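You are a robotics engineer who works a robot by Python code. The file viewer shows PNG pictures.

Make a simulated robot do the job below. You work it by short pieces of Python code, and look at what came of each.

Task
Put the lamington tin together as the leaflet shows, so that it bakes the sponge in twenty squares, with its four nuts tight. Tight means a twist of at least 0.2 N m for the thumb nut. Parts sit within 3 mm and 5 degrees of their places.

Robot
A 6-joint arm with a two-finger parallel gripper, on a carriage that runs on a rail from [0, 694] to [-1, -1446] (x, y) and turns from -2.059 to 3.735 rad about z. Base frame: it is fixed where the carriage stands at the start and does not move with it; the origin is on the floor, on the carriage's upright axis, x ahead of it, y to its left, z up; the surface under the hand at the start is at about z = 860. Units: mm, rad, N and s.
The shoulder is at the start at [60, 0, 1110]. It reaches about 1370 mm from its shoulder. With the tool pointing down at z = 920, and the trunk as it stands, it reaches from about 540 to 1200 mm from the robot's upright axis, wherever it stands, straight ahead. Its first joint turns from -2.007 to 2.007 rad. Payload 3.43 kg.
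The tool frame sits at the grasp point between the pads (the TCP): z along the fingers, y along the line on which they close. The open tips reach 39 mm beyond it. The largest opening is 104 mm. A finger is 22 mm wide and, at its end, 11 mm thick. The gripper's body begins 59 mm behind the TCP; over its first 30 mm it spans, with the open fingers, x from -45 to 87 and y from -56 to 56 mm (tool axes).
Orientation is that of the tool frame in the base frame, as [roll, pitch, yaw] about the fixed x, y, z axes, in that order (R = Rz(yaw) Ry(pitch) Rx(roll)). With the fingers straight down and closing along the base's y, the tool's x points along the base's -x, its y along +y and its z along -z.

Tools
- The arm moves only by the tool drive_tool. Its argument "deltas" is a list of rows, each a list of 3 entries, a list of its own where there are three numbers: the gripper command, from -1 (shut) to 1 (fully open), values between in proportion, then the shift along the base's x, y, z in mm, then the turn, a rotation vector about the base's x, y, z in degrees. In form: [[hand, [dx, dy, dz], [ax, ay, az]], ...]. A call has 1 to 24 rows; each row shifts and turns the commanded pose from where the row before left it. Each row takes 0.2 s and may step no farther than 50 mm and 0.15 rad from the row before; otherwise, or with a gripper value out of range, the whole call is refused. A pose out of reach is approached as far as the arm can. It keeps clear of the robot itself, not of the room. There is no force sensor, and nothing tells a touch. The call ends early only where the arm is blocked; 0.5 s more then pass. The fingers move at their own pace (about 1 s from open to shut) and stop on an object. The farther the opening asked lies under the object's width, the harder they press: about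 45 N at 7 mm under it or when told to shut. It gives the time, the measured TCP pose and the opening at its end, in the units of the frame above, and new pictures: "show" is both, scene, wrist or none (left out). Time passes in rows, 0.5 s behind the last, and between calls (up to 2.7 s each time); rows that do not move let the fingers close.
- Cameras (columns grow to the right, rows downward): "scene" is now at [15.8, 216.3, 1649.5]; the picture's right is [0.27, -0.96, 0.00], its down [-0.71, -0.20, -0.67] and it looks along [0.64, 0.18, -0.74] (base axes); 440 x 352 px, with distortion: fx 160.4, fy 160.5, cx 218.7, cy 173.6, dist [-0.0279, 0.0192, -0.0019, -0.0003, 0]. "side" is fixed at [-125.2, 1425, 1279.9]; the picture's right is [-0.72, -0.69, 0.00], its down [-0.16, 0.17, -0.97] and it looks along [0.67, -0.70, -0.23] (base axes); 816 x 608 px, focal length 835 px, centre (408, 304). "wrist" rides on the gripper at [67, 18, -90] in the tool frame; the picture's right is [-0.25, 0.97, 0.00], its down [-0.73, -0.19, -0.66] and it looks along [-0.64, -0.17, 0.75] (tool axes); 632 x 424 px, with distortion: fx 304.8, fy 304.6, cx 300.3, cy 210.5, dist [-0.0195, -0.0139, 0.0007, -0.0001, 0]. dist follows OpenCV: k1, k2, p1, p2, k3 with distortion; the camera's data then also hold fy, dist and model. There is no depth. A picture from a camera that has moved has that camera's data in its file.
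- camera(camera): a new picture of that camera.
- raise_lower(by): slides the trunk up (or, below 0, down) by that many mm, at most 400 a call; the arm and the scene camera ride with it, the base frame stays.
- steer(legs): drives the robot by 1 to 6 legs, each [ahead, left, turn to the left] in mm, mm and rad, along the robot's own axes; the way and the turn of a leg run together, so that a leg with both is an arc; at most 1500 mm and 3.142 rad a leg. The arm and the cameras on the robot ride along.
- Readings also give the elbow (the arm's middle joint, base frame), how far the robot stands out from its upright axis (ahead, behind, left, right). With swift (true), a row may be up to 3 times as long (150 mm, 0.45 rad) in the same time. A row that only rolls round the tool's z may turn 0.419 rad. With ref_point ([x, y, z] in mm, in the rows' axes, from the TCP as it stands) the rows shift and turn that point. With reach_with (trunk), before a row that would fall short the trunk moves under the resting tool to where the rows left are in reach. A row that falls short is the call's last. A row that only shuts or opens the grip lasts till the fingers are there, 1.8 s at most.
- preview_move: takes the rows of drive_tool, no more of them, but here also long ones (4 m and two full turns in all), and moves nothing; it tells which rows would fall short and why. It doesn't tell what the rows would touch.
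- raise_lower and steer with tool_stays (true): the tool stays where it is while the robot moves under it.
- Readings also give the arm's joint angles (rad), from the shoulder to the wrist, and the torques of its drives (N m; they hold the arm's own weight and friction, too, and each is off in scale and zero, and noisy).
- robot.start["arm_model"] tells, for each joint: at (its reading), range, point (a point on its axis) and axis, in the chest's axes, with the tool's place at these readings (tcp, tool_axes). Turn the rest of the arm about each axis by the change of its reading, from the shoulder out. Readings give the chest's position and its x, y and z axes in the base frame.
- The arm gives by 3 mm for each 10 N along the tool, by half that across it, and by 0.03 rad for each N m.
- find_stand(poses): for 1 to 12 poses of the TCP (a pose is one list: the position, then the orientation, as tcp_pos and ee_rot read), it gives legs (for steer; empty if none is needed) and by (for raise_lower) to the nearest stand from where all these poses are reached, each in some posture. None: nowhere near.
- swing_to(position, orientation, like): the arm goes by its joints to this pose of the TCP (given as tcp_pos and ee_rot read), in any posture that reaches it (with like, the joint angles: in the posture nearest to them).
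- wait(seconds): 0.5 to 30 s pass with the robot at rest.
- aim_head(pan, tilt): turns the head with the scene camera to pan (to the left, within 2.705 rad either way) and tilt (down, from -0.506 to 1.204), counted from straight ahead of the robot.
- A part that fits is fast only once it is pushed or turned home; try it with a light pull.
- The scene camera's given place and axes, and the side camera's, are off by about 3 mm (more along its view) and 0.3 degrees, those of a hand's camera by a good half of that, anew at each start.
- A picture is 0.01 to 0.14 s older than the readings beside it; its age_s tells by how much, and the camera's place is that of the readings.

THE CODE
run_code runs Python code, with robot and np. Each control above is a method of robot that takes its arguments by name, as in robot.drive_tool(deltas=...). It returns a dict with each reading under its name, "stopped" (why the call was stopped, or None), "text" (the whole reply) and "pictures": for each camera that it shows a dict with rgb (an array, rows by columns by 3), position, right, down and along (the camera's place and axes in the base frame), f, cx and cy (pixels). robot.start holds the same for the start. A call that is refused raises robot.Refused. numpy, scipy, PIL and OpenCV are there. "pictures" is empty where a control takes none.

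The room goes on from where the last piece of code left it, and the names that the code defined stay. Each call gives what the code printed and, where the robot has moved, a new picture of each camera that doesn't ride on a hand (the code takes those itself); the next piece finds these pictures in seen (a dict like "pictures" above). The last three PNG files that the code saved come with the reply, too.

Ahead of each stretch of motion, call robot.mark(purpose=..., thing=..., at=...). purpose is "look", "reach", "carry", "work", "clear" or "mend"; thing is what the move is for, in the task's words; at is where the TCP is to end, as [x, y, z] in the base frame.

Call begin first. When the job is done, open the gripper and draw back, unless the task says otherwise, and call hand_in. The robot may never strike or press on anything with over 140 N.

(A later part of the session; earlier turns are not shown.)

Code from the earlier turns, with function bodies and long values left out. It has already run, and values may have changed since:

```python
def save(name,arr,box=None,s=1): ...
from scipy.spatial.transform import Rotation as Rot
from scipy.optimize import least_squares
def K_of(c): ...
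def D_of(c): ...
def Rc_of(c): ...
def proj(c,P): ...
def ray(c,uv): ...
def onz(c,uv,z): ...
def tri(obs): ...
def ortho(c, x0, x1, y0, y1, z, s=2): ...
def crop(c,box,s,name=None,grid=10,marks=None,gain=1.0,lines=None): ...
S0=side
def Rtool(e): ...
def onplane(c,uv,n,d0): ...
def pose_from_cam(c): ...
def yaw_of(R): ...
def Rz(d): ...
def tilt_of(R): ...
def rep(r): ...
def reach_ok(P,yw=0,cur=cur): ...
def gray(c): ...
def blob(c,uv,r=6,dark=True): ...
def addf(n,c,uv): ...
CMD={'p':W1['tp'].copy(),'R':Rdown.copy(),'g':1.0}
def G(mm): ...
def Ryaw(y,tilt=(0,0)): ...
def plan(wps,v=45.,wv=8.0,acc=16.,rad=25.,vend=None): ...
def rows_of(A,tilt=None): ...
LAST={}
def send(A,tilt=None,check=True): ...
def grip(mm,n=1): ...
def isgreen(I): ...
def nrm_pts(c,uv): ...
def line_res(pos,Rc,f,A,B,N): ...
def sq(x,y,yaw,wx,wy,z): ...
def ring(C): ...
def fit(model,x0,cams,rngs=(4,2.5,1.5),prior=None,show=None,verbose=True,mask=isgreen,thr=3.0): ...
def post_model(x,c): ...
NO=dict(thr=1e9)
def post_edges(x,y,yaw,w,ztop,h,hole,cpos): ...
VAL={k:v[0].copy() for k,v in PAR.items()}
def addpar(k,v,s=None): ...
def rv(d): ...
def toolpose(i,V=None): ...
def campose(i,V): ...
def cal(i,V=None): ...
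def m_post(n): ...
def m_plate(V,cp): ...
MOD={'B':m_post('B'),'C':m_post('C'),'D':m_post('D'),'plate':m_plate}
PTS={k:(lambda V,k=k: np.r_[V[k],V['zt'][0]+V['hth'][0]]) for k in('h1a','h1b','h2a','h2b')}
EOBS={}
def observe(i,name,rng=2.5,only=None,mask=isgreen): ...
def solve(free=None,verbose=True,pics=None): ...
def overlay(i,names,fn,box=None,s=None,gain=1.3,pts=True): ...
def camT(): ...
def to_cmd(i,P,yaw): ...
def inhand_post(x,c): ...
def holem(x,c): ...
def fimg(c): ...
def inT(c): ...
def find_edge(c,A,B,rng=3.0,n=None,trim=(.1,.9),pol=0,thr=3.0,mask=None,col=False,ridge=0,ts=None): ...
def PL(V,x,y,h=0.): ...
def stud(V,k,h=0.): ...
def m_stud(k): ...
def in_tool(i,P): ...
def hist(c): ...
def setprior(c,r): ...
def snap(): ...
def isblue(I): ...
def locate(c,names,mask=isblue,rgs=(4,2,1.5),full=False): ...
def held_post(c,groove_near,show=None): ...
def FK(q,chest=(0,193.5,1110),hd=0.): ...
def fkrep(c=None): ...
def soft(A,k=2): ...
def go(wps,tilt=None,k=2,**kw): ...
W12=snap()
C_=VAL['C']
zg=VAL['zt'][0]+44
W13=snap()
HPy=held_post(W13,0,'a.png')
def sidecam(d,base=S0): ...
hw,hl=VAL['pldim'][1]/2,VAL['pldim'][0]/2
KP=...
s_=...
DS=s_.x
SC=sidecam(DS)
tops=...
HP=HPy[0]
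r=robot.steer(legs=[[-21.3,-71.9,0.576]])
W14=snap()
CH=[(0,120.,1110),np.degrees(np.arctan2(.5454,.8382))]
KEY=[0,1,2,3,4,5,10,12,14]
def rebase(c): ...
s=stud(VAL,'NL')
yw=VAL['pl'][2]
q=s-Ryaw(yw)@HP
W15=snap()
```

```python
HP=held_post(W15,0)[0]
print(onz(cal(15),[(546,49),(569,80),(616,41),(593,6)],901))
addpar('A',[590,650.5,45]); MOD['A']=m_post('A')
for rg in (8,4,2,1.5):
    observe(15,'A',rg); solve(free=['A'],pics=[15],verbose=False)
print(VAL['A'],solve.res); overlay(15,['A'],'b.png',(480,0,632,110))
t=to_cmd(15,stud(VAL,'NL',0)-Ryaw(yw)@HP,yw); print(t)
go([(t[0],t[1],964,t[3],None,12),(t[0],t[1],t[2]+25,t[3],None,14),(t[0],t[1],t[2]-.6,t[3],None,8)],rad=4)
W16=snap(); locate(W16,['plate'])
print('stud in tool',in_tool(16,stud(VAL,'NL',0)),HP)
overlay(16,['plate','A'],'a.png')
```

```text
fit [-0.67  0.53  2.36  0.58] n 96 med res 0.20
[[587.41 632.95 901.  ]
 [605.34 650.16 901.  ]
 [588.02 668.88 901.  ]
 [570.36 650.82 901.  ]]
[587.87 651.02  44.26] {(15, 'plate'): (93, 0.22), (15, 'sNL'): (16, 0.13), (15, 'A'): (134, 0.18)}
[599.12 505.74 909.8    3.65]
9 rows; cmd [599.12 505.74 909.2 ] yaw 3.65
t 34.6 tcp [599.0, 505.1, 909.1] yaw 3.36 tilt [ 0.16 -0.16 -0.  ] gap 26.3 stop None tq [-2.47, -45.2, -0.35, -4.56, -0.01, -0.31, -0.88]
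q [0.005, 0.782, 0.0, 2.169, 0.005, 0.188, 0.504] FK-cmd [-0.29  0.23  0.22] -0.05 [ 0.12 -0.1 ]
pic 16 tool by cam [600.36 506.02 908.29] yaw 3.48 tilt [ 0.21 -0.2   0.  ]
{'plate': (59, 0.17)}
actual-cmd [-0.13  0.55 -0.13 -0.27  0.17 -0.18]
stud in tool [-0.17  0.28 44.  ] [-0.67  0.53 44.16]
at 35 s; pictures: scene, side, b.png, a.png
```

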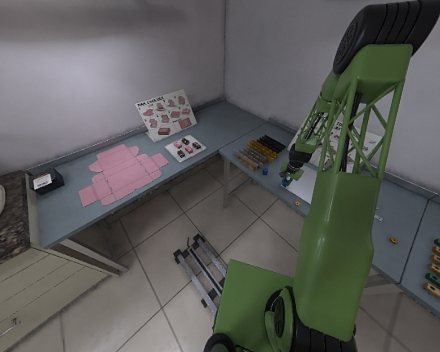

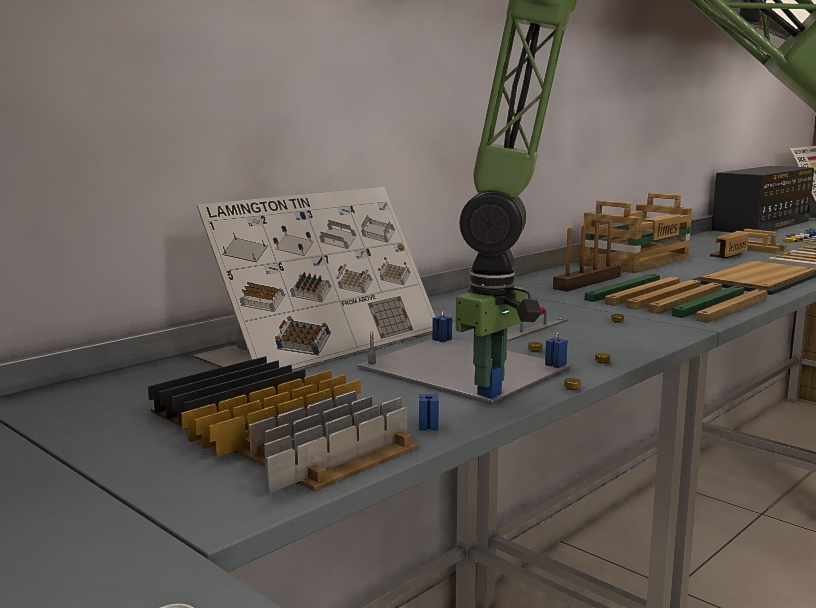

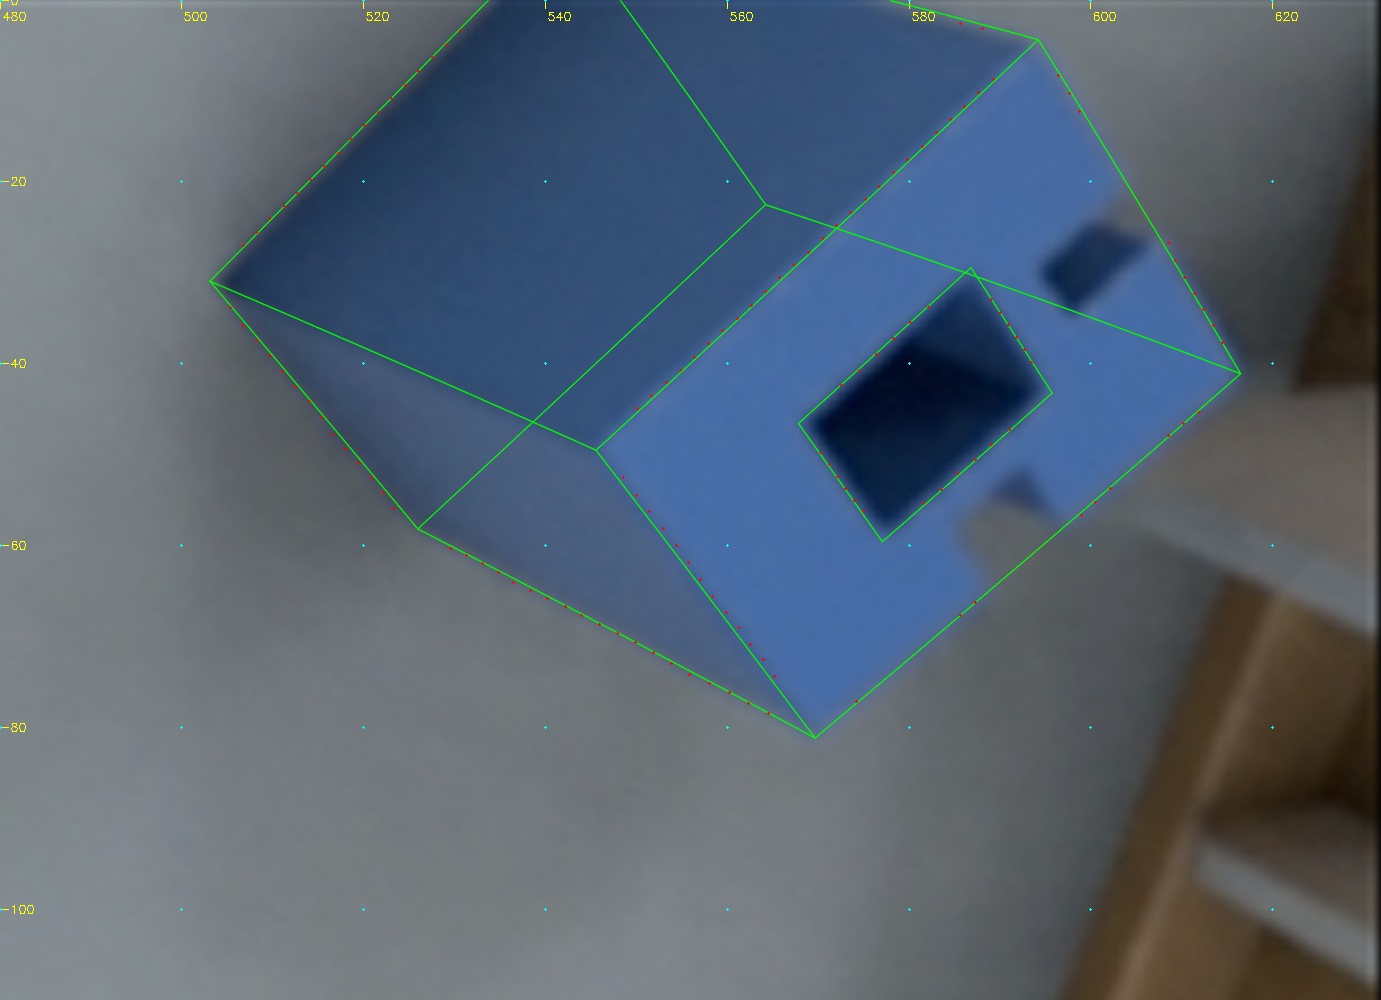

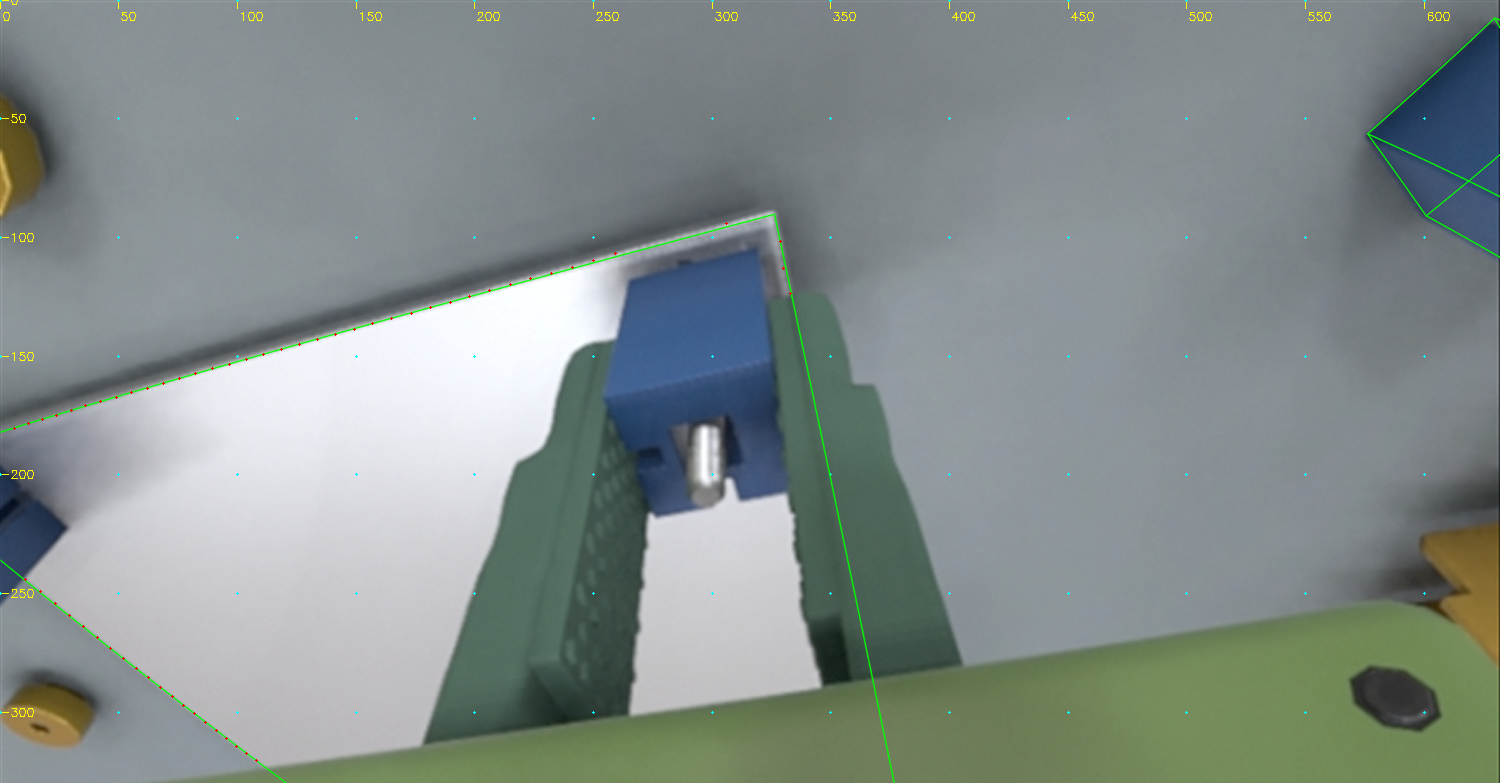

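```python
A_=VAL['A']; ya=A_[2]-90
robot.mark(purpose='clear',thing='corner post',at=[CMD['p'][0],CMD['p'][1],965])
grip(42)
robot.mark(purpose='reach',thing='corner post',at=[A_[0],A_[1],zg])
go([(CMD['p'][0],CMD['p'][1],968,CMD['yaw'],42,30),(A_[0],A_[1],968,ya,42),(A_[0],A_[1],945,ya,42,25)],rad=[18,12],k=1)
W17=snap(); addpar('A17',VAL['A']); MOD['A17']=m_post('A17')
for rg in (6,3,1.5):
    observe(17,'A17',rg); solve(free=['A17'],pics=[17],verbose=False)
print(VAL['A17'],VAL['A'],solve.res); hist(W17)
overlay(17,['A17','plate'],'a.png')
```

```text
1 rows; cmd [599.12 505.74 909.2 ] yaw 3.65
t 35.4 tcp [599.1, 504.9, 908.3] yaw 3.64 tilt [-0.08 -0.23  0.  ] gap 42.1 stop None tq [-1.07, -45.61, -0.26, -5.38, -0.4, -0.62, -0.34]
12 rows; cmd [587.87 651.02 945.  ] yaw -45.74
t 38.3 tcp [585.2, 651.8, 945.9] yaw -45.70 tilt [-0.06  0.07  0.  ] gap 42.1 stop None tq [-1.71, -45.75, -1.03, -8.73, -0.49, -0.59, -0.31]
q [-0.173, 0.778, 0.0, 1.979, -0.002, 0.386, 1.548] FK-cmd [-1.33  0.89  0.38] 0.11 [-0.09  0.03]
pic 17 tool by cam [586.97 651.12 945.44] yaw -45.63 tilt [-0.03  0.15 -0.  ]
[588.03 649.28  43.81] [587.87 651.02  44.26] {(17, 'A17'): (109, 0.15)}
actual-cmd [-1.79  0.44  0.67  0.07 -0.05  0.11]
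at 38 s; pictures: scene, side, a.png
```

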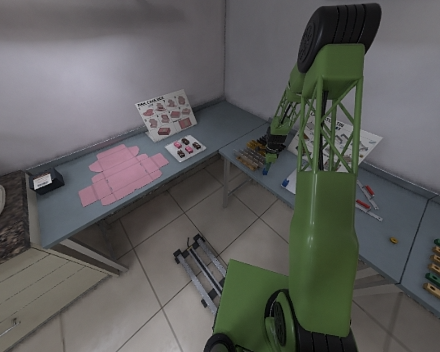

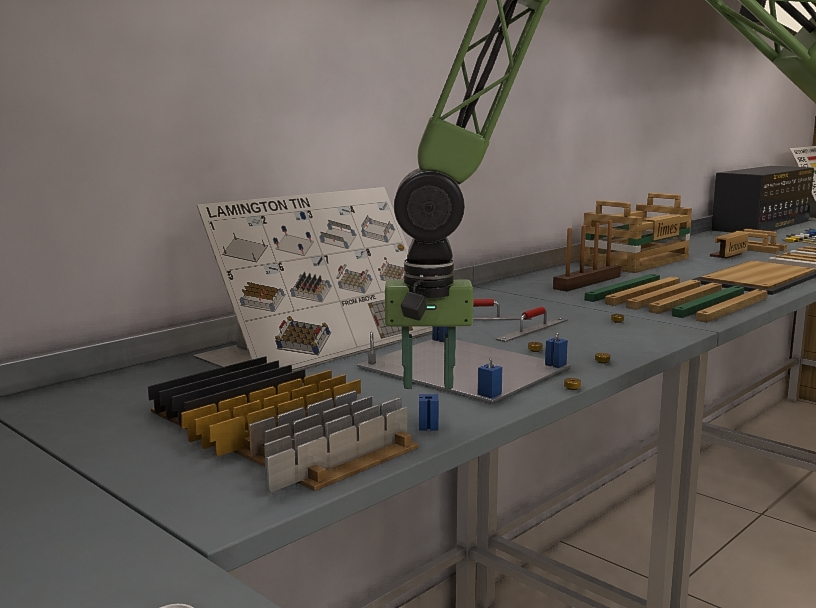

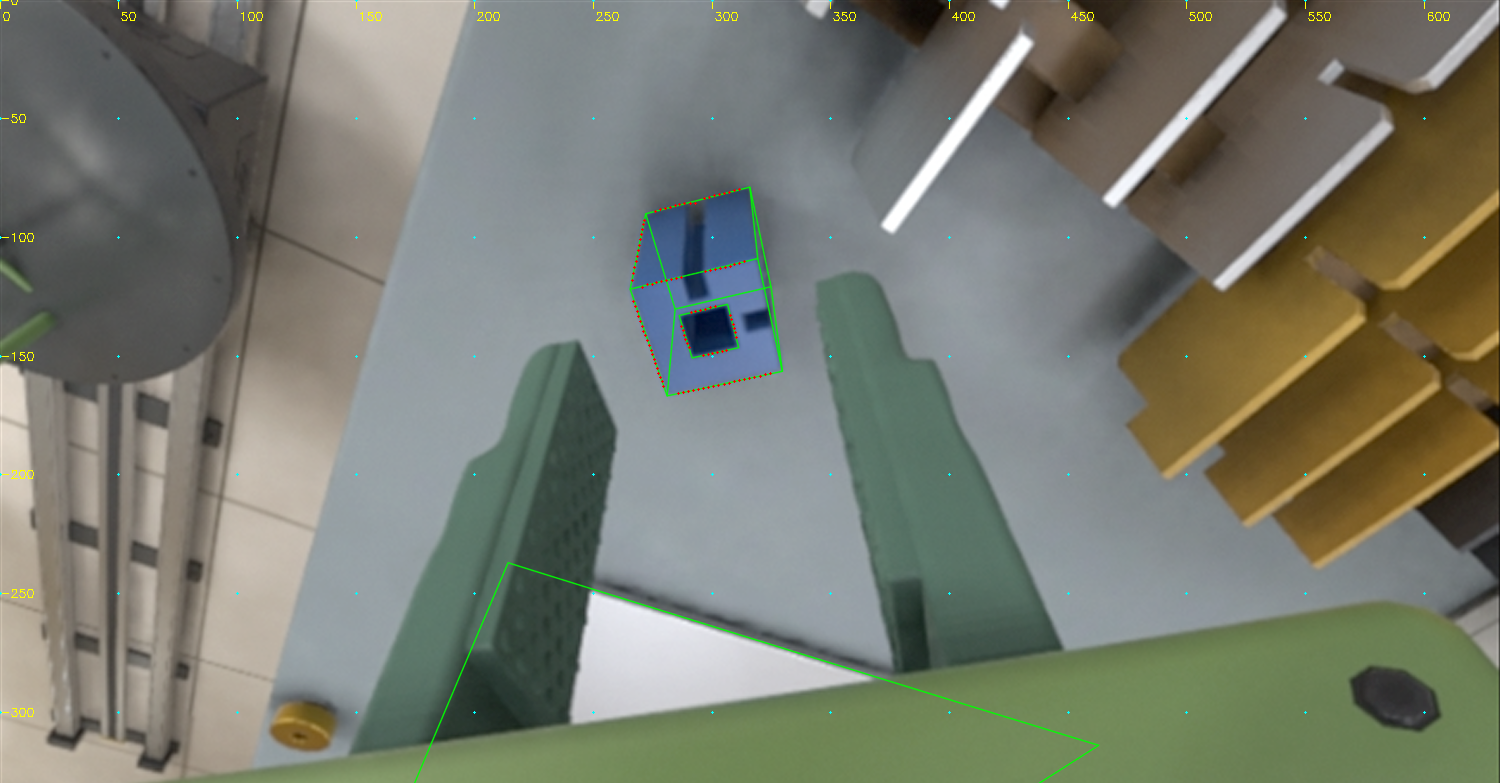

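```python
EOBS[(17,'A')]=EOBS.pop((17,'A17')); observe(17,'plate',3); addf('n1',W17,blob(W17,(125.5,309.5),4)); addf('n1',W15,blob(W15,(59,30),10)); addf('n3',W15,blob(W15,(57,248.5),6)); addf('h1a',W15,blob(W15,(97.5,291.5),5))
KEY=[0,1,2,3,4,5,10,12,14,15,17]
solve(verbose=['he_t','he_r','zt','pl','pldim','sdim','c15','c17','A'],pics=KEY); print({k:v for k,v in solve.res.items() if k[0] in(15,17)})
A_=VAL['A']; zg=VAL['zt'][0]+44
t=to_cmd(17,np.r_[A_[:2],zg],A_[2]-90); t[:2]=(t[:2]+A_[:2])/2; print(t)
go([(t[0],t[1],t[2],t[3],41,22)],k=1)
grip(0)
W18=snap(); HP=held_post(W18,1)[0]
s=stud(VAL,'FL'); yw=VAL['pl'][2]+90; q=s-Ryaw(yw)@HP
robot.mark(purpose='carry',thing='corner post',at=[q[0],q[1],q[2]])
go([(CMD['p'][0],CMD['p'][1],976,CMD['yaw'],None,35),(q[0],q[1],974,yw,None)],rad=18)
W19=snap(); locate(W19,['plate','sFL'])
print('stud in tool',in_tool(19,stud(VAL,'FL',0)),held_post(W19,0))
overlay(19,['plate','sFL'],'a.png')
```

```text
he_t [-0.24  1.24 -0.09] +- [0.44 0.36 0.9 ]
he_r [ 0.07 -0.16 -0.04] +- [0.03 0.04 0.06]
zt [859.65] +- [0.93]
pl [722.57 420.09   3.83] +- [0.44 0.37 0.05]
pldim [270.08 223.19   5.69] +- [0.29 0.23 0.27]
sdim [17.51  9.01  5.56] +- [0.04 0.04 0.07]
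c15 [-0.6   0.22 -0.61  0.12  0.07 -0.07] +- [0.23 0.26 0.22 0.05 0.05 0.04]
A [587.69 649.93  44.1 ] +- [0.46 0.45 0.2 ]
c17 [-0.79  0.54  0.21 -0.05 -0.06  0.03] +- [0.37 0.39 0.29 0.05 0.05 0.04]
{(15, 'plate'): (93, 0.22), (15, 'sNL'): (16, 0.1), (15, 'A'): (134, 0.18), (17, 'A'): (109, 0.13), (17, 'plate'): (22, 0.15), (15, 'h1a'): (2, 0.14), (15, 'n3'): (2, 0.04), (17, 'n1'): (2, 0.16), (15, 'n1'): (2, 0.02)}
[588.54 649.61 902.99 -46.04]
5 rows; cmd [588.54 649.61 902.99] yaw -46.04
t 39.9 tcp [589.7, 650.9, 903.5] yaw -45.93 tilt [-0.06  0.07  0.  ] gap 41.1 stop None tq [-0.25, -48.72, -0.54, -8.31, -0.58, -0.25, -0.22]
q [-0.169, 0.836, 0.0, 1.981, -0.002, 0.328, 1.55] FK-cmd [ 0.27  0.43 -0.56] 0.07 [-0.16  0.12]
1 rows; cmd [588.54 649.61 902.99] yaw -46.04
t 40.6 tcp [589.7, 650.9, 903.5] yaw -45.93 tilt [-0.06  0.07  0.  ] gap 26.0 stop None tq [-1.31, -46.79, -0.91, -8.09, -0.4, -0.4, -0.26]
pic 18 tool by cam [588.4  651.6  902.16] yaw -45.96 tilt [-0.18  0.03  0.  ]
fit [-0.78  0.42  2.29 -0.38] n 90 med res 0.27
24 rows; cmd [834.04 521.06 974.  ] yaw 93.83
t 45.9 tcp [835.5, 522.1, 973.7] yaw 93.77 tilt [-0.    0.03 -0.  ] gap 0.1 stop None tq [-0.34, -49.99, -0.49, -13.37, -0.56, -0.53, -0.2]
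q [0.136, 0.857, 0.0, 1.637, 0.0, 0.648, -1.199] FK-cmd [-0.22  1.35 -0.76] 0.13 [-0.01  0.02]
pic 19 tool by cam [834.82 522.19 973.34] yaw 93.95 tilt [ 0.02 -0.05  0.  ]
{'plate': (54, 0.14), 'sFL': (25, 0.07)}
actual-cmd [ 1.35  1.26 -0.23  0.08  0.01 -0.05]
fit [-1.38 -0.14  0.43  3.07] n 18 med res 0.13
stud in tool [  0.4    1.95 108.44] (array([-1.38, -0.14, 42.23]), np.float64(3.067388215457114))
at 46 s; pictures: scene, side, a.png
```

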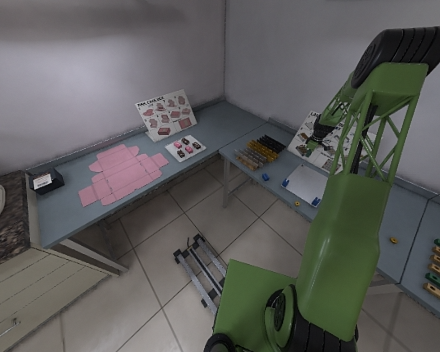

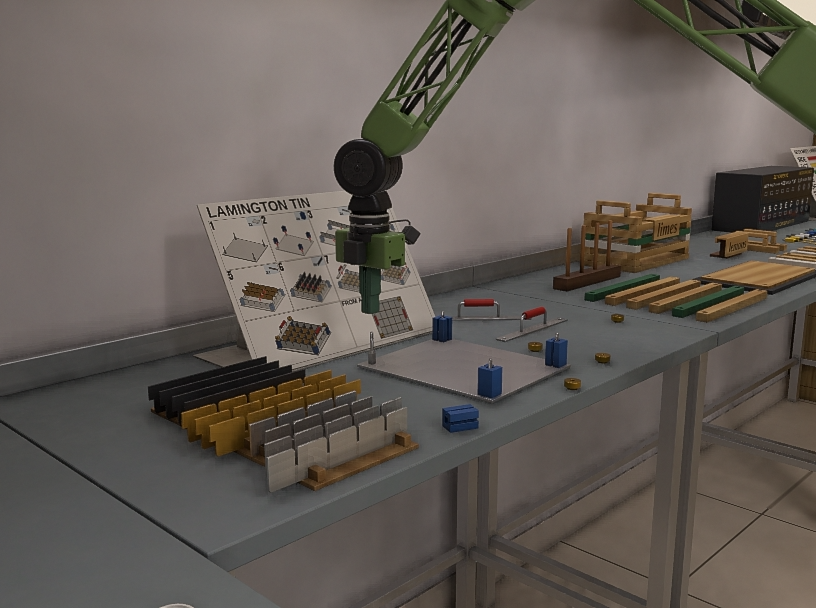

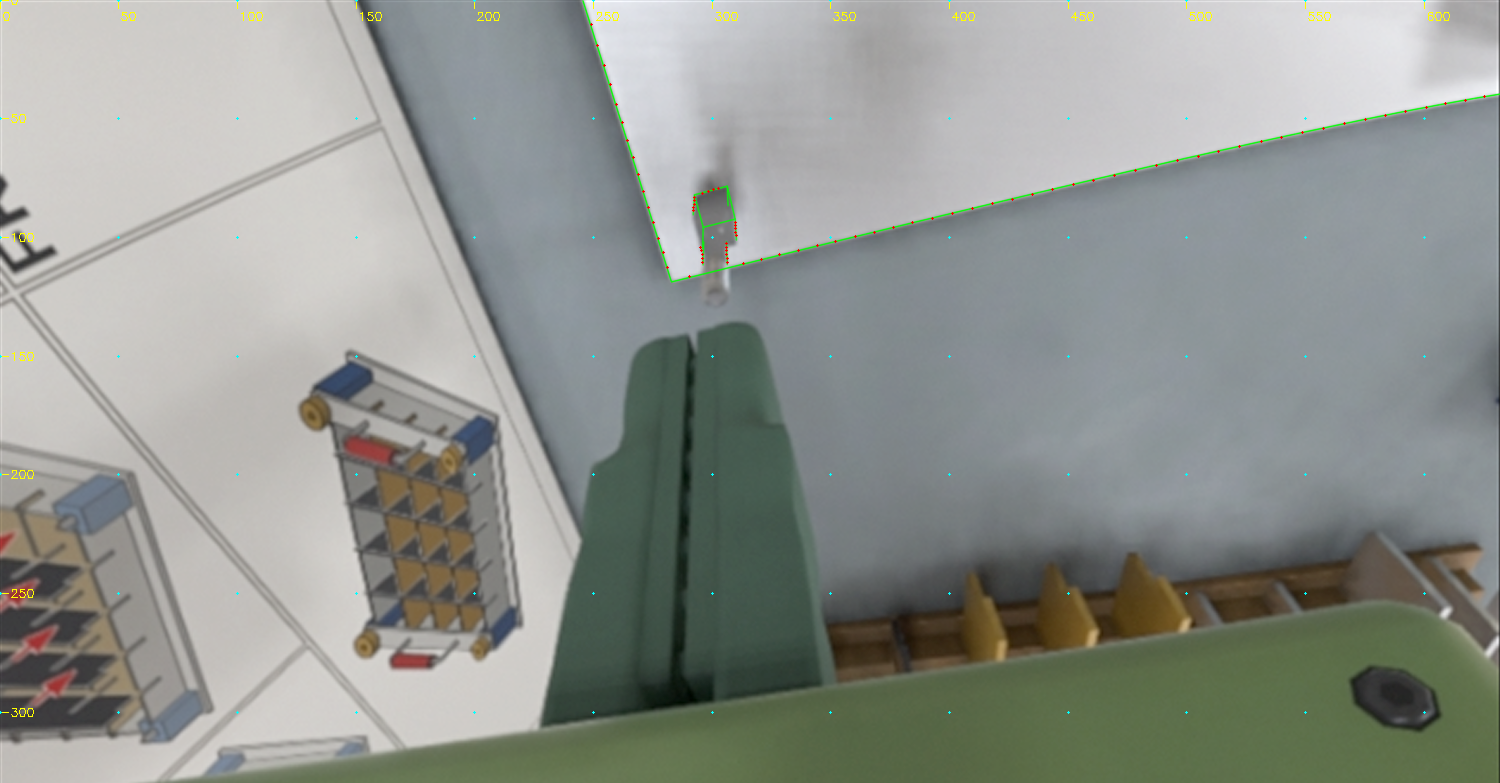

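```python
S19=sidecam(DS,seen['side']); C19=seen['scene']
crop(S19,(390,380,510,450),12,'a.png',10,gain=1.4)
crop(W18,(0,0,632,330),2.4,'b.png',50,gain=1.2)
crop(C19,(235,150,305,205),16,'c.png',5,gain=1.3)
print(LAST['r']['text'])
```

```text
t: 45.9
tcp_pos: [835.5, 522.1, 973.7]
ee_rot: [3.141, 0.0, -1.505]
finger_gap: 0.1
joint angles: [0.136, 0.857, 0.0, 1.637, 0.0, 0.648, -1.199]
joint torques: [-0.34, -49.99, -0.49, -13.37, -0.56, -0.53, -0.2]
elbow: [551.0, 387.8, 1528.2]
joints allow a turn about the tool's z of: [4.189, -1.745]
trunk travel left (down, up): [-725.0, 265.0]
robot x, y, heading: [-0.4, 119.7, 0.58]
stands out: [983.0, 1094.0, 747.0, 1578.0]
chest position: [0.4, 120.0, 1110.7]
chest axes: [[0.838, 0.5457, 0.0001], [-0.5457, 0.838, 0.0], [-0.0001, 0.0, 1.0]]
head pan, tilt: [0.278, 0.838]
at 46 s; pictures: a.png, b.png, c.png
```

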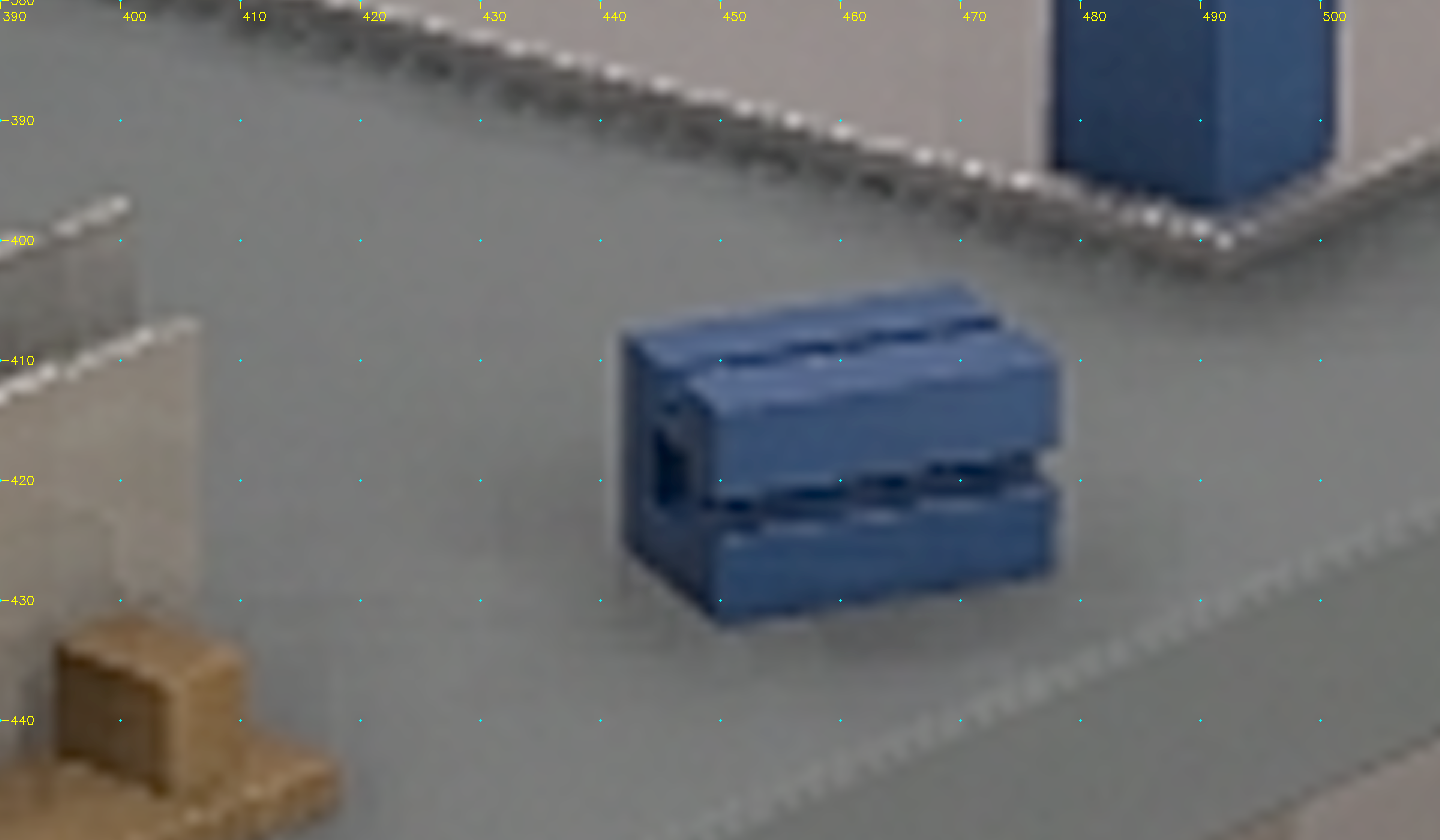

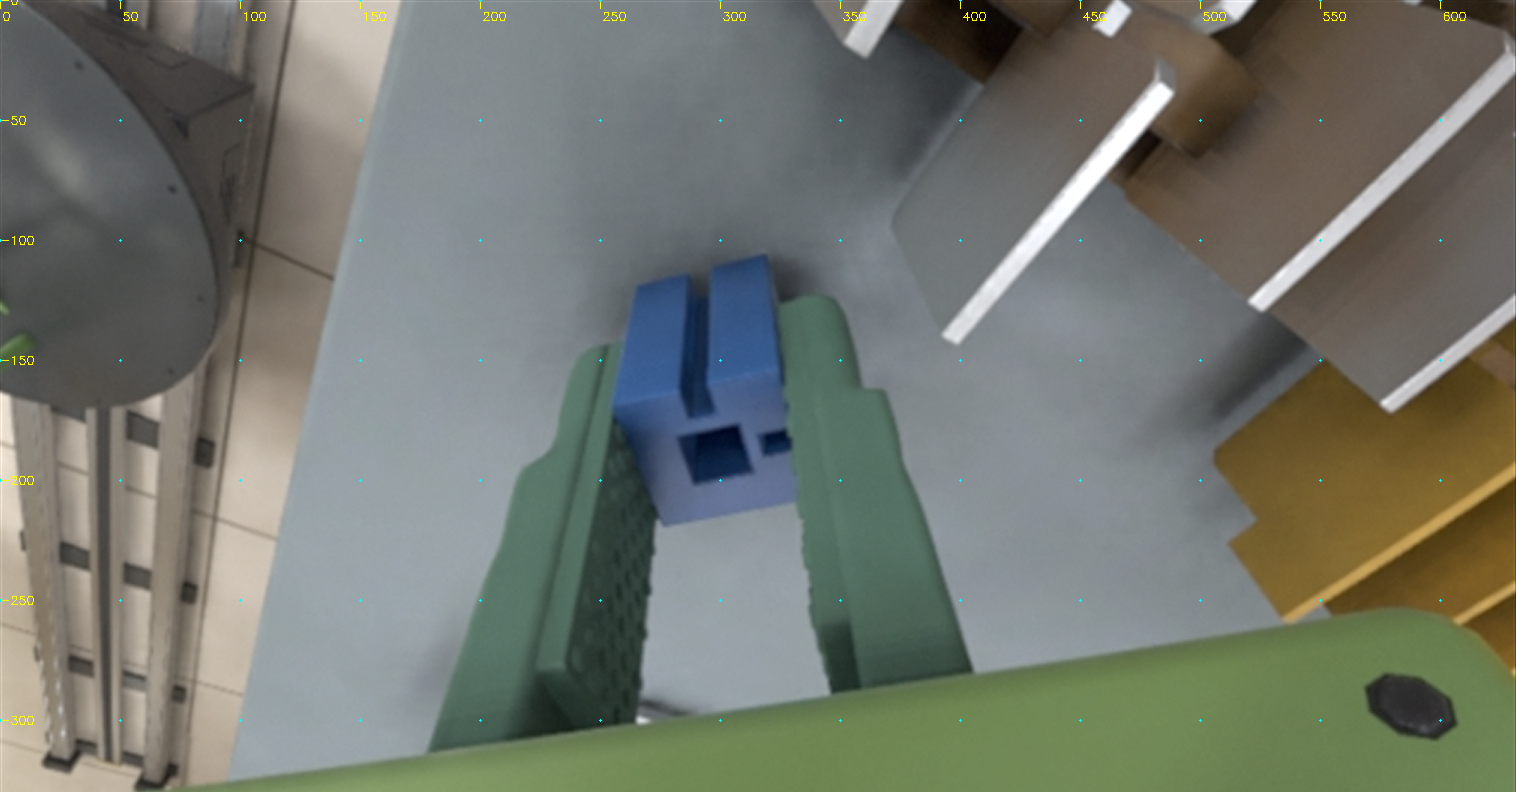

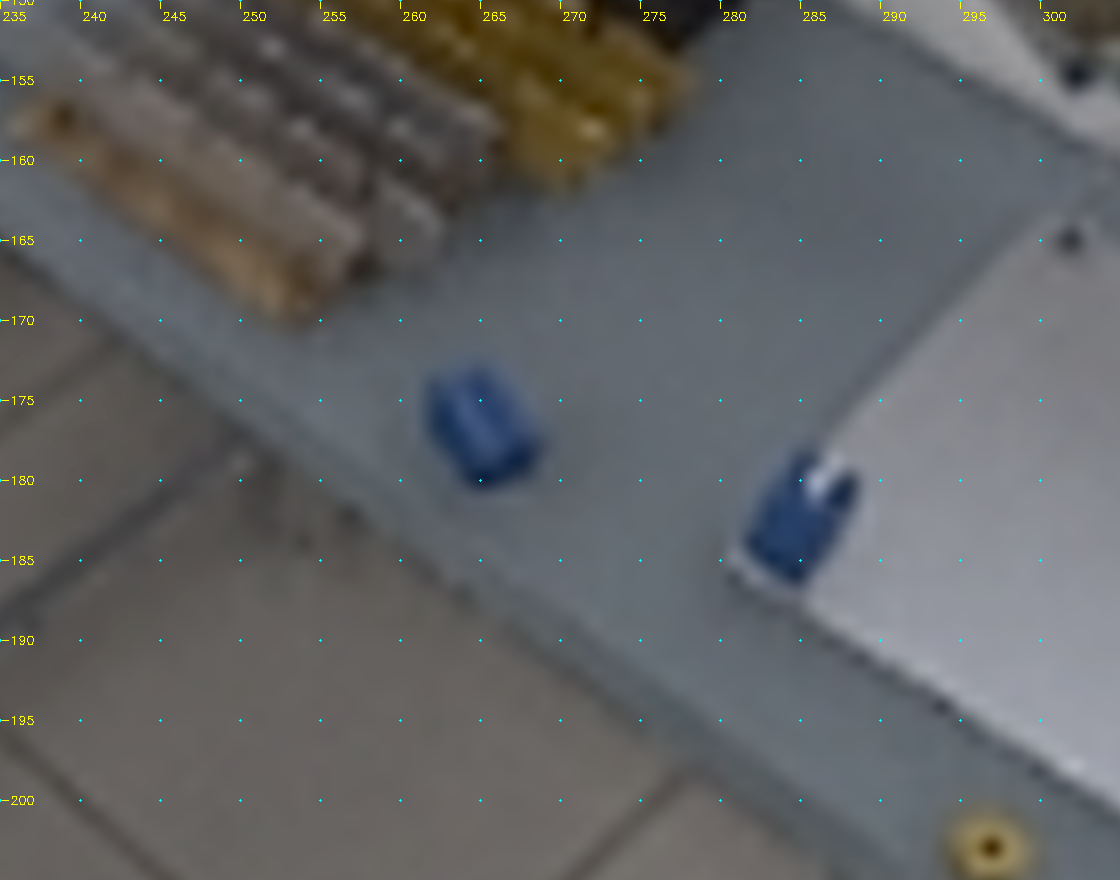

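```python
zt=VAL['zt'][0]
Q=onz(S19,[(441.8,407.5),(470,403.5),(478.3,409.8),(449.7,414.3)],zt+26); print(Q,Q.mean(0),np.degrees(np.arctan2(*(Q[0]-Q[1])[1::-1])))
def box_edges(x,y,yaw,L,Wd,z0,z1,cpos,thr=3):
    T=sq(x,y,yaw,L,Wd,z1); Bm=sq(x,y,yaw,L,Wd,z0); ln=[L,Wd,L,Wd]
    sc=[np.dot(np.cross(T[(i+1)%4]-T[i],[0,0,1]),cpos-T[i])/ln[i] for i in range(4)]
    E=[]
    for i in range(4):
        E.append((T[i],T[(i+1)%4],dict(thr=thr) if abs(sc[i])>8 else NO))
        E.append((Bm[i],Bm[(i+1)%4],dict(thr=thr) if sc[i]>8 else NO))
        E.append((T[i],Bm[i],dict(thr=thr) if (sc[i]>0)!=(sc[i-1]>0) else NO))
    return E
a0=np.degrees(np.arctan2(*(Q[0]-Q[1])[1::-1]))
xl=fit(lambda x,c:box_edges(x[0],x[1],x[2],42,26,zt,zt+26,c['position']),[*Q.mean(0)[:2],a0],[S19],rngs=(2,1.5),show='a.png',mask=None)
print(onz(C19,[(265,176.5)],zt+16))
```

```text
[[574.39 639.78 885.65]
 [557.22 601.69 885.65]
 [533.67 612.71 885.65]
 [549.95 651.62 885.65]] [553.81 626.45 885.65] 65.7383132879426
fit [553.69 626.45  65.43] n 58 med res 0.15
[560.   621.9  875.65]
at 46 s; pictures: a.png
```

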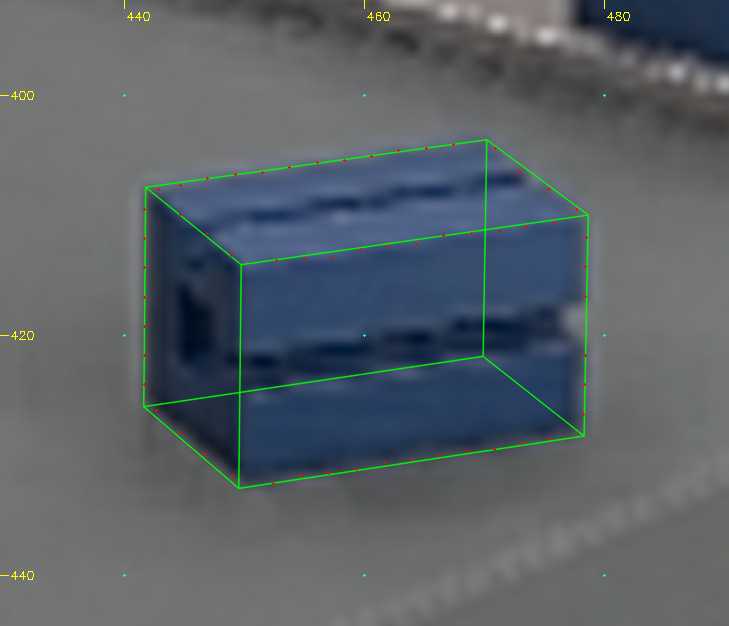

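```python
def Rsl(yaw,phi): return Ryaw(yaw)@Rot.from_euler('y',-phi,degrees=True).as_matrix()
print(Rsl(0,45))
IDX=[0,1,3,4,5,6]
def IK(p,R,q0,lam=1e-4):
    q=np.array(q0,float)
    def f(x):
        qq=q.copy(); qq[IDX]=x; pp,RR=FK(qq,CH[0],CH[1])
        return np.r_[pp-p,Rot.from_matrix(RR@R.T).as_rotvec()*300,(x-q[IDX])*.05]
    s=least_squares(f,q[IDX]); q[IDX]=s.x; return q,np.linalg.norm(s.fun[:6])
qn=np.array(LAST['r']['joint angles'])
def trace(poses,q):
    from scipy.spatial.transform import Slerp
    for (p0,R0_),(p1,R1_) in zip(poses[:-1],poses[1:]):
        sl=Slerp([0,1],Rot.from_matrix([R0_,R1_]))
        for t in np.linspace(0,1,7)[1:]:
            q,e=IK(np.array(p0)+(np.array(p1)-np.array(p0))*t,sl(t).as_matrix(),q); print(np.round(q[IDX],2),round(e,1))
        print()
    return q
s=stud(VAL,'FL')
for ph in (40,):
    print('option 1',ph)
    trace([(CMD['p'],CMD['R']),((545,605,950),Rsl(65.4,ph)),((548,612,889),Rsl(65.4,ph)),((548,612,975),Rsl(65.4,ph)),((690,570,985),Rsl(124.6,ph-45)),((s[0]-12,s[1],965),Rsl(183.8,ph-90)),((s[0]-12,s[1],900),Rsl(183.8,ph-90))],qn)
```

```text
[[-0.71  0.    0.71]
 [ 0.    1.    0.  ]
 [-0.71  0.   -0.71]]
option 1 40
[ 0.12  0.81  1.78  0.2   0.48 -1.27] 0.0
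[ 0.1   0.78  1.91  0.55  0.34 -1.51] 0.0
[ 0.07  0.75  2.04  1.24  0.26 -2.09] 0.0
[ 0.04  0.74  2.17  2.01  0.32 -2.76] 0.0
[-0.01  0.75  2.29  2.43  0.5  -3.06] 0.0
[-0.06  0.77  2.4   2.66  0.72 -3.16] 0.0

[-0.07  0.78  2.4   2.67  0.74 -3.17] 0.0
[-0.07  0.8   2.4   2.67  0.75 -3.18] 0.0
[-0.07  0.82  2.39  2.68  0.76 -3.19] 0.0
[-0.07  0.84  2.39  2.69  0.78 -3.2 ] 0.0
[-0.07  0.86  2.39  2.7   0.79 -3.21] 0.0
[-0.07  0.88  2.38  2.71  0.8  -3.22] 0.0

[-0.07  0.85  2.38  2.7   0.78 -3.2 ] 0.0
[-0.07  0.82  2.39  2.68  0.76 -3.19] 0.0
[-0.07  0.8   2.39  2.67  0.74 -3.17] 0.0
[-0.07  0.77  2.39  2.66  0.72 -3.16] 0.0
[-0.07  0.75  2.39  2.64  0.69 -3.14] 0.0
[-0.07  0.72  2.39  2.63  0.67 -3.12] 0.0

[-0.04  0.7   2.3   2.39  0.47 -3.08] 0.0
[-0.02  0.7   2.21  1.99  0.31 -2.86] 0.0
[-0.02  0.7   2.13  1.26  0.23 -2.3 ] 0.0
[-0.01  0.71  2.04  0.5   0.27 -1.73] 0.0
[-0.02  0.73  1.97  0.07  0.38 -1.48] 0.0
[-0.03  0.75  1.9  -0.18  0.5  -1.41] 0.0

[-0.03  0.76  1.91 -0.5   0.43 -1.28] 0.0
[-0.03  0.76  1.94 -0.91  0.37 -1.04] 0.0
[-0.03  0.78  1.97 -1.41  0.37 -0.73] 0.0
[-0.01  0.79  2.   -1.89  0.42 -0.44] 0.0
[ 0.01  0.81  2.03 -2.26  0.53 -0.26] 0.0
[ 0.04  0.84  2.05 -2.54  0.65 -0.19] 0.0

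[ 0.04  0.85  2.05 -2.55  0.67 -0.17] 0.0
[ 0.04  0.87  2.05 -2.56  0.68 -0.16] 0.0
[ 0.04  0.89  2.05 -2.57  0.69 -0.15] 0.0
[ 0.04  0.9   2.04 -2.58  0.7  -0.14] 0.0
[ 0.04  0.92  2.04 -2.59  0.71 -0.13] 0.0
[ 0.04  0.93  2.04 -2.6   0.72 -0.11] 0.0
at 46 s; pictures: none, as the robot has not moved
```

```python
PHI=40.; ua=xl[2]; u_=np.array([np.cos(np.radians(ua)),np.sin(np.radians(ua)),0])
Rp=Rsl(ua,PHI); Pc=np.array([xl[0],xl[1],zt+13]); Pg=Pc+[0,0,.8]-23*Rp[:,2]; Ppre=Pg-25*Rp[:,2]+[0,0,35]
qpre,e=IK(Ppre,Rp,[-.06,.75,0,2.4,-.48,-.7,0]); print(Pg,Ppre,qpre,e)
Rq=Rsl(VAL['pl'][2]+180,PHI-90)
s=stud(VAL,'FL'); Pq=s+[0,0,21+14.8+68]+Rz(VAL['pl'][2])@[-18.4,0,0]
qpl,e=IK(Pq,Rq,[.04,.85,0,2.05,-2.55,.67,-.17]); print(Pq,qpl,e)
qup,e=IK(Pg+[0,0,95],Rp,qpre)
def jpath(a,b):
    for t in np.linspace(0,1,9):
        p,R=FK(a+(b-a)*t,CH[0],CH[1]); print(p,'tip',p+R[:,2]*35,'cam',p+R@[87,18,-80],'z',R[:,2])
    print()
jpath(qn,qpre); jpath(qup,qpl)
def eul(R): return [float(x) for x in Rot.from_matrix(R).as_euler('xyz')]
print(robot.find_stand(poses=[[*Ppre,*eul(Rp)],[*Pg,*eul(Rp)],[*Pq,*eul(Rq)],[*(Pq-[0,0,68]),*eul(Rq)]])['text'])
```

```text
[547.54 613.   891.06] [540.86 598.39 945.22] [-0.06  0.77  0.    2.42 -0.48 -0.74 -0.04] 1.0816878813785487e-06
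[815.21 520.58 969.13] [ 0.04  0.83  0.    2.06 -2.54  0.66 -0.18] 4.6306529566231476e-07
[833.82 522.41 973.24] tip [833.81 522.4  938.24] cam [ 821.89  434.39 1053.25] z [-0. -0. -1.]
[812.53 528.88 953.79] tip [815.68 529.39 918.93] cam [ 787.49  440.74 1030.57] z [ 0.09  0.01 -1.  ]
[787.48 537.14 938.68] tip [793.43 538.91 904.24] cam [ 751.27  447.58 1009.11] z [ 0.17  0.05 -0.98]
[758.13 547.06 927.9 ] tip [766.39 550.81 894.1 ] cam [712.95 455.07 989.47] z [ 0.24  0.11 -0.97]
[724.04 558.19 921.53] tip [733.99 564.59 888.59] cam [672.1  463.29 972.4 ] z [ 0.28  0.18 -0.94]
[685.01 569.85 919.74] tip [695.93 579.41 887.89] cam [628.22 472.19 958.86] z [ 0.31  0.27 -0.91]
[641.11 581.1  922.84] tip [652.24 594.19 892.35] cam [580.88 481.44 949.92] z [ 0.32  0.37 -0.87]
[592.79 590.95 931.2 ] tip [603.37 607.73 902.37] cam [529.88 490.48 946.76] z [ 0.3   0.48 -0.82]
[540.86 598.39 945.22] tip [550.21 618.85 918.4 ] cam [475.39 498.5  950.58] z [ 0.27  0.58 -0.77]

[547.54 613.   986.06] tip [556.89 633.46 959.25] cam [482.07 513.11 991.43] z [ 0.27  0.58 -0.77]
[537.92 600.33 961.12] tip [542.45 617.92 931.2 ] cam [499.26 489.47 983.68] z [ 0.13  0.5  -0.85]
[541.9  576.8  940.01] tip [543.8  589.85 907.59] cam [529.97 465.01 980.67] z [ 0.05  0.37 -0.93]
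[562.02 548.23 924.27] tip [563.91 556.02 890.2 ] cam [572.77 444.9  983.42] z [ 0.05  0.22 -0.97]
[598.11 521.03 915.56] tip [602.6  523.87 880.97] cam [624.22 433.48 992.68] z [ 0.13  0.08 -0.99]
[647.29 501.17 915.35] tip [656.51 500.38 881.6 ] cam [ 679.35  433.63 1008.64] z [ 0.26 -0.02 -0.96]
[704.38 493.26 924.47] tip [719.62 490.88 893.05] cam [ 732.41  446.24 1030.75] z [ 0.44 -0.07 -0.9 ]
[762.72 499.75 942.79] tip [784.19 498.23 915.19] cam [ 777.84  470.15 1057.63] z [ 0.61 -0.04 -0.79]
[815.21 520.58 969.13] tip [841.96 522.37 946.63] cam [ 811.06  502.26 1087.2 ] z [ 0.76  0.05 -0.64]

legs: []
by: 0.0
at 46 s; pictures: scene, side
```

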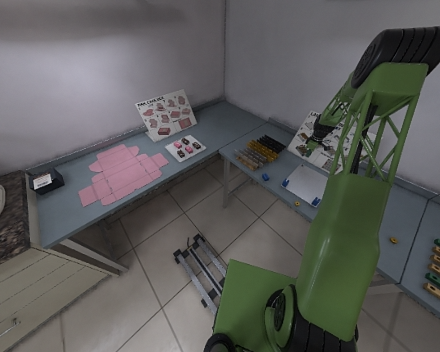

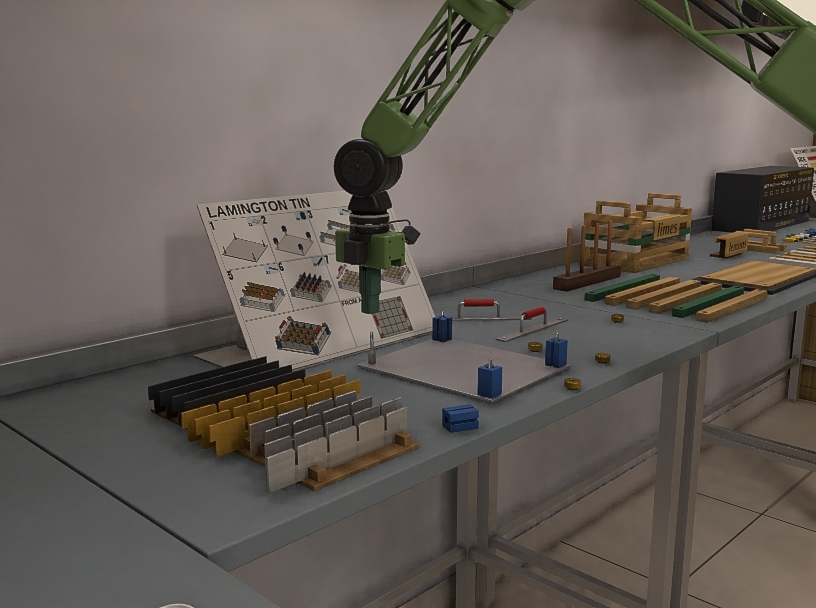

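```python
def send_full(poses,check=True,dry=False):
    rows=[]; p=CMD['p'].copy(); R=CMD['R']
    for pp,RR,g in poses:
        rows.append([float(np.clip(g,-1,1)),[float(x) for x in pp-p],[float(x) for x in np.degrees(Rot.from_matrix(RR@R.T).as_rotvec())]]); p=np.array(pp,float); R=RR
    mx=max(np.linalg.norm(r_[1]) for r_ in rows),max(np.linalg.norm(r_[2]) for r_ in rows)
    t=robot.preview_move(deltas=rows[:24])['text'] if check else 'every row'
    if dry or 'every row' not in t: print(len(rows),mx,t); 
    if dry: return
    if 'every row' not in t: raise RuntimeError(t)
    for k in range(0,len(rows),24):
        r=robot.drive_tool(deltas=rows[k:k+24]); LAST['r']=r
        if r['stopped']: print('STOPPED',r['text']); raise RuntimeError('stopped')
    CMD.update(p=p,R=R,g=rows[-1][0],yaw=yaw_of(R),tilt=tilt_of(R)[:2])
    print(len(rows),'rows; cmd',p); rep(r); print('q',r['joint angles'],'rot err',np.degrees(Rot.from_matrix(Rtool(r['ee_rot'])@R.T).as_rotvec()))
    return r
def ease(n,a=.25):
    t=np.linspace(0,1,2001); v=np.minimum(1,np.minimum(t/a,(1-t)/a)); v=v*v*(3-2*v); s=np.cumsum(v); s/=s[-1]
    return np.interp(np.linspace(0,1,n+1)[1:],t,s)
def wrist_path(pfun,q0,q1,ss,R0_,R1_):
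    out=[]; q=q0.copy()
    E0=Rot.from_matrix(R0_@FK(q0,CH[0],CH[1])[1].T).as_rotvec()
    for s_ in ss:
        q[4:]=q0[4:]+(q1[4:]-q0[4:])*s_; P=pfun(s_)
        def f(x):
            qq=q.copy(); qq[[0,1,3]]=x; return FK(qq,CH[0],CH[1])[0]-P
        q[[0,1,3]]=least_squares(f,q[[0,1,3]]).x
        out.append((P,Rot.from_rotvec(E0*(1-s_)).as_matrix()@FK(q,CH[0],CH[1])[1]))
    out[-1]=(out[-1][0],R1_); return out
def bez(*P):
    P=[np.array(p,float) for p in P]
    def f(t):
        Q=list(P)
        while len(Q)>1: Q=[a*(1-t)+b*t for a,b in zip(Q[:-1],Q[1:])]
        return Q[0]
    return f
pf=bez(CMD['p'],(700,570,990),(560,600,990),Ppre)
ss=ease(14); Pth=wrist_path(pf,qn,qpre,ss,CMD['R'],Rp)
for P,R in Pth: print(P,'cam',P+R@[87,18,-80])
poses=[(P,R,-1+(G(44)+1)*min(1,s_*1.5)) for (P,R),s_ in zip(Pth,ss)]
robot.mark(purpose='mend',thing='fallen corner post',at=list(Pg))
send_full(poses)
W20=snap()
addpar('AL',xl); MOD['AL']=lambda V,cp: box_edges(*V['AL'],41.9,25.9,V['zt'][0],V['zt'][0]+25.9,cp)
for rg in (8,4,2):
    observe(20,'AL',rg); solve(free=['AL'],pics=[20],verbose=False)
print(VAL['AL'],xl,solve.res); overlay(20,['AL'],'a.png')
```

```text
[831.33 522.05 974.32] cam [ 818.42  434.06 1054.23]
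[816.07 527.5  976.04] cam [ 799.81  439.48 1055.3 ]
[785.64 537.88 979.03] cam [ 763.12  449.24 1056.03]
[748.17 549.83 981.81] cam [ 718.71  459.49 1054.36]
[711.5  560.72 983.41] cam [ 676.09  467.87 1049.88]
[676.64 570.37 983.65] cam [ 636.32  474.57 1042.73]
[644.25 578.71 982.39] cam [ 599.88  479.95 1033.1 ]
[615.   585.67 979.48] cam [ 567.12  484.38 1021.21]
[589.53 591.19 974.76] cam [ 538.32  488.17 1007.29]
[568.5  595.2  968.09] cam [513.71 491.57 991.56]
[552.7  597.63 959.42] cam [493.75 494.7  974.39]
[544.09 598.42 950.9 ] cam [481.21 497.11 959.63]
[541.25 598.41 946.1 ] cam [476.18 498.29 951.95]
[540.86 598.39 945.22] cam [475.39 498.5  950.58]
14 rows; cmd [540.86 598.39 945.22]
t 49.8 tcp [540.8, 600.5, 945.7] yaw 65.40 tilt [ 36.35 -16.68  -0.  ] gap 43.8 stop None tq [0.62, -40.44, 0.07, 0.28, -0.42, -1.16, -0.34]
q [-0.063, 0.773, 0.0, 2.417, -0.476, -0.742, -0.033] rot err [-0.02 -0.02 -0.04]
pic 20 tool by cam [540.04 599.98 945.28] yaw 65.28 tilt [ 36.37 -16.76   0.  ]
[553.57 623.03  52.54] [553.69 626.45  65.43] {(20, 'AL'): (53, 0.89)}
at 50 s; pictures: scene, side, a.png
```

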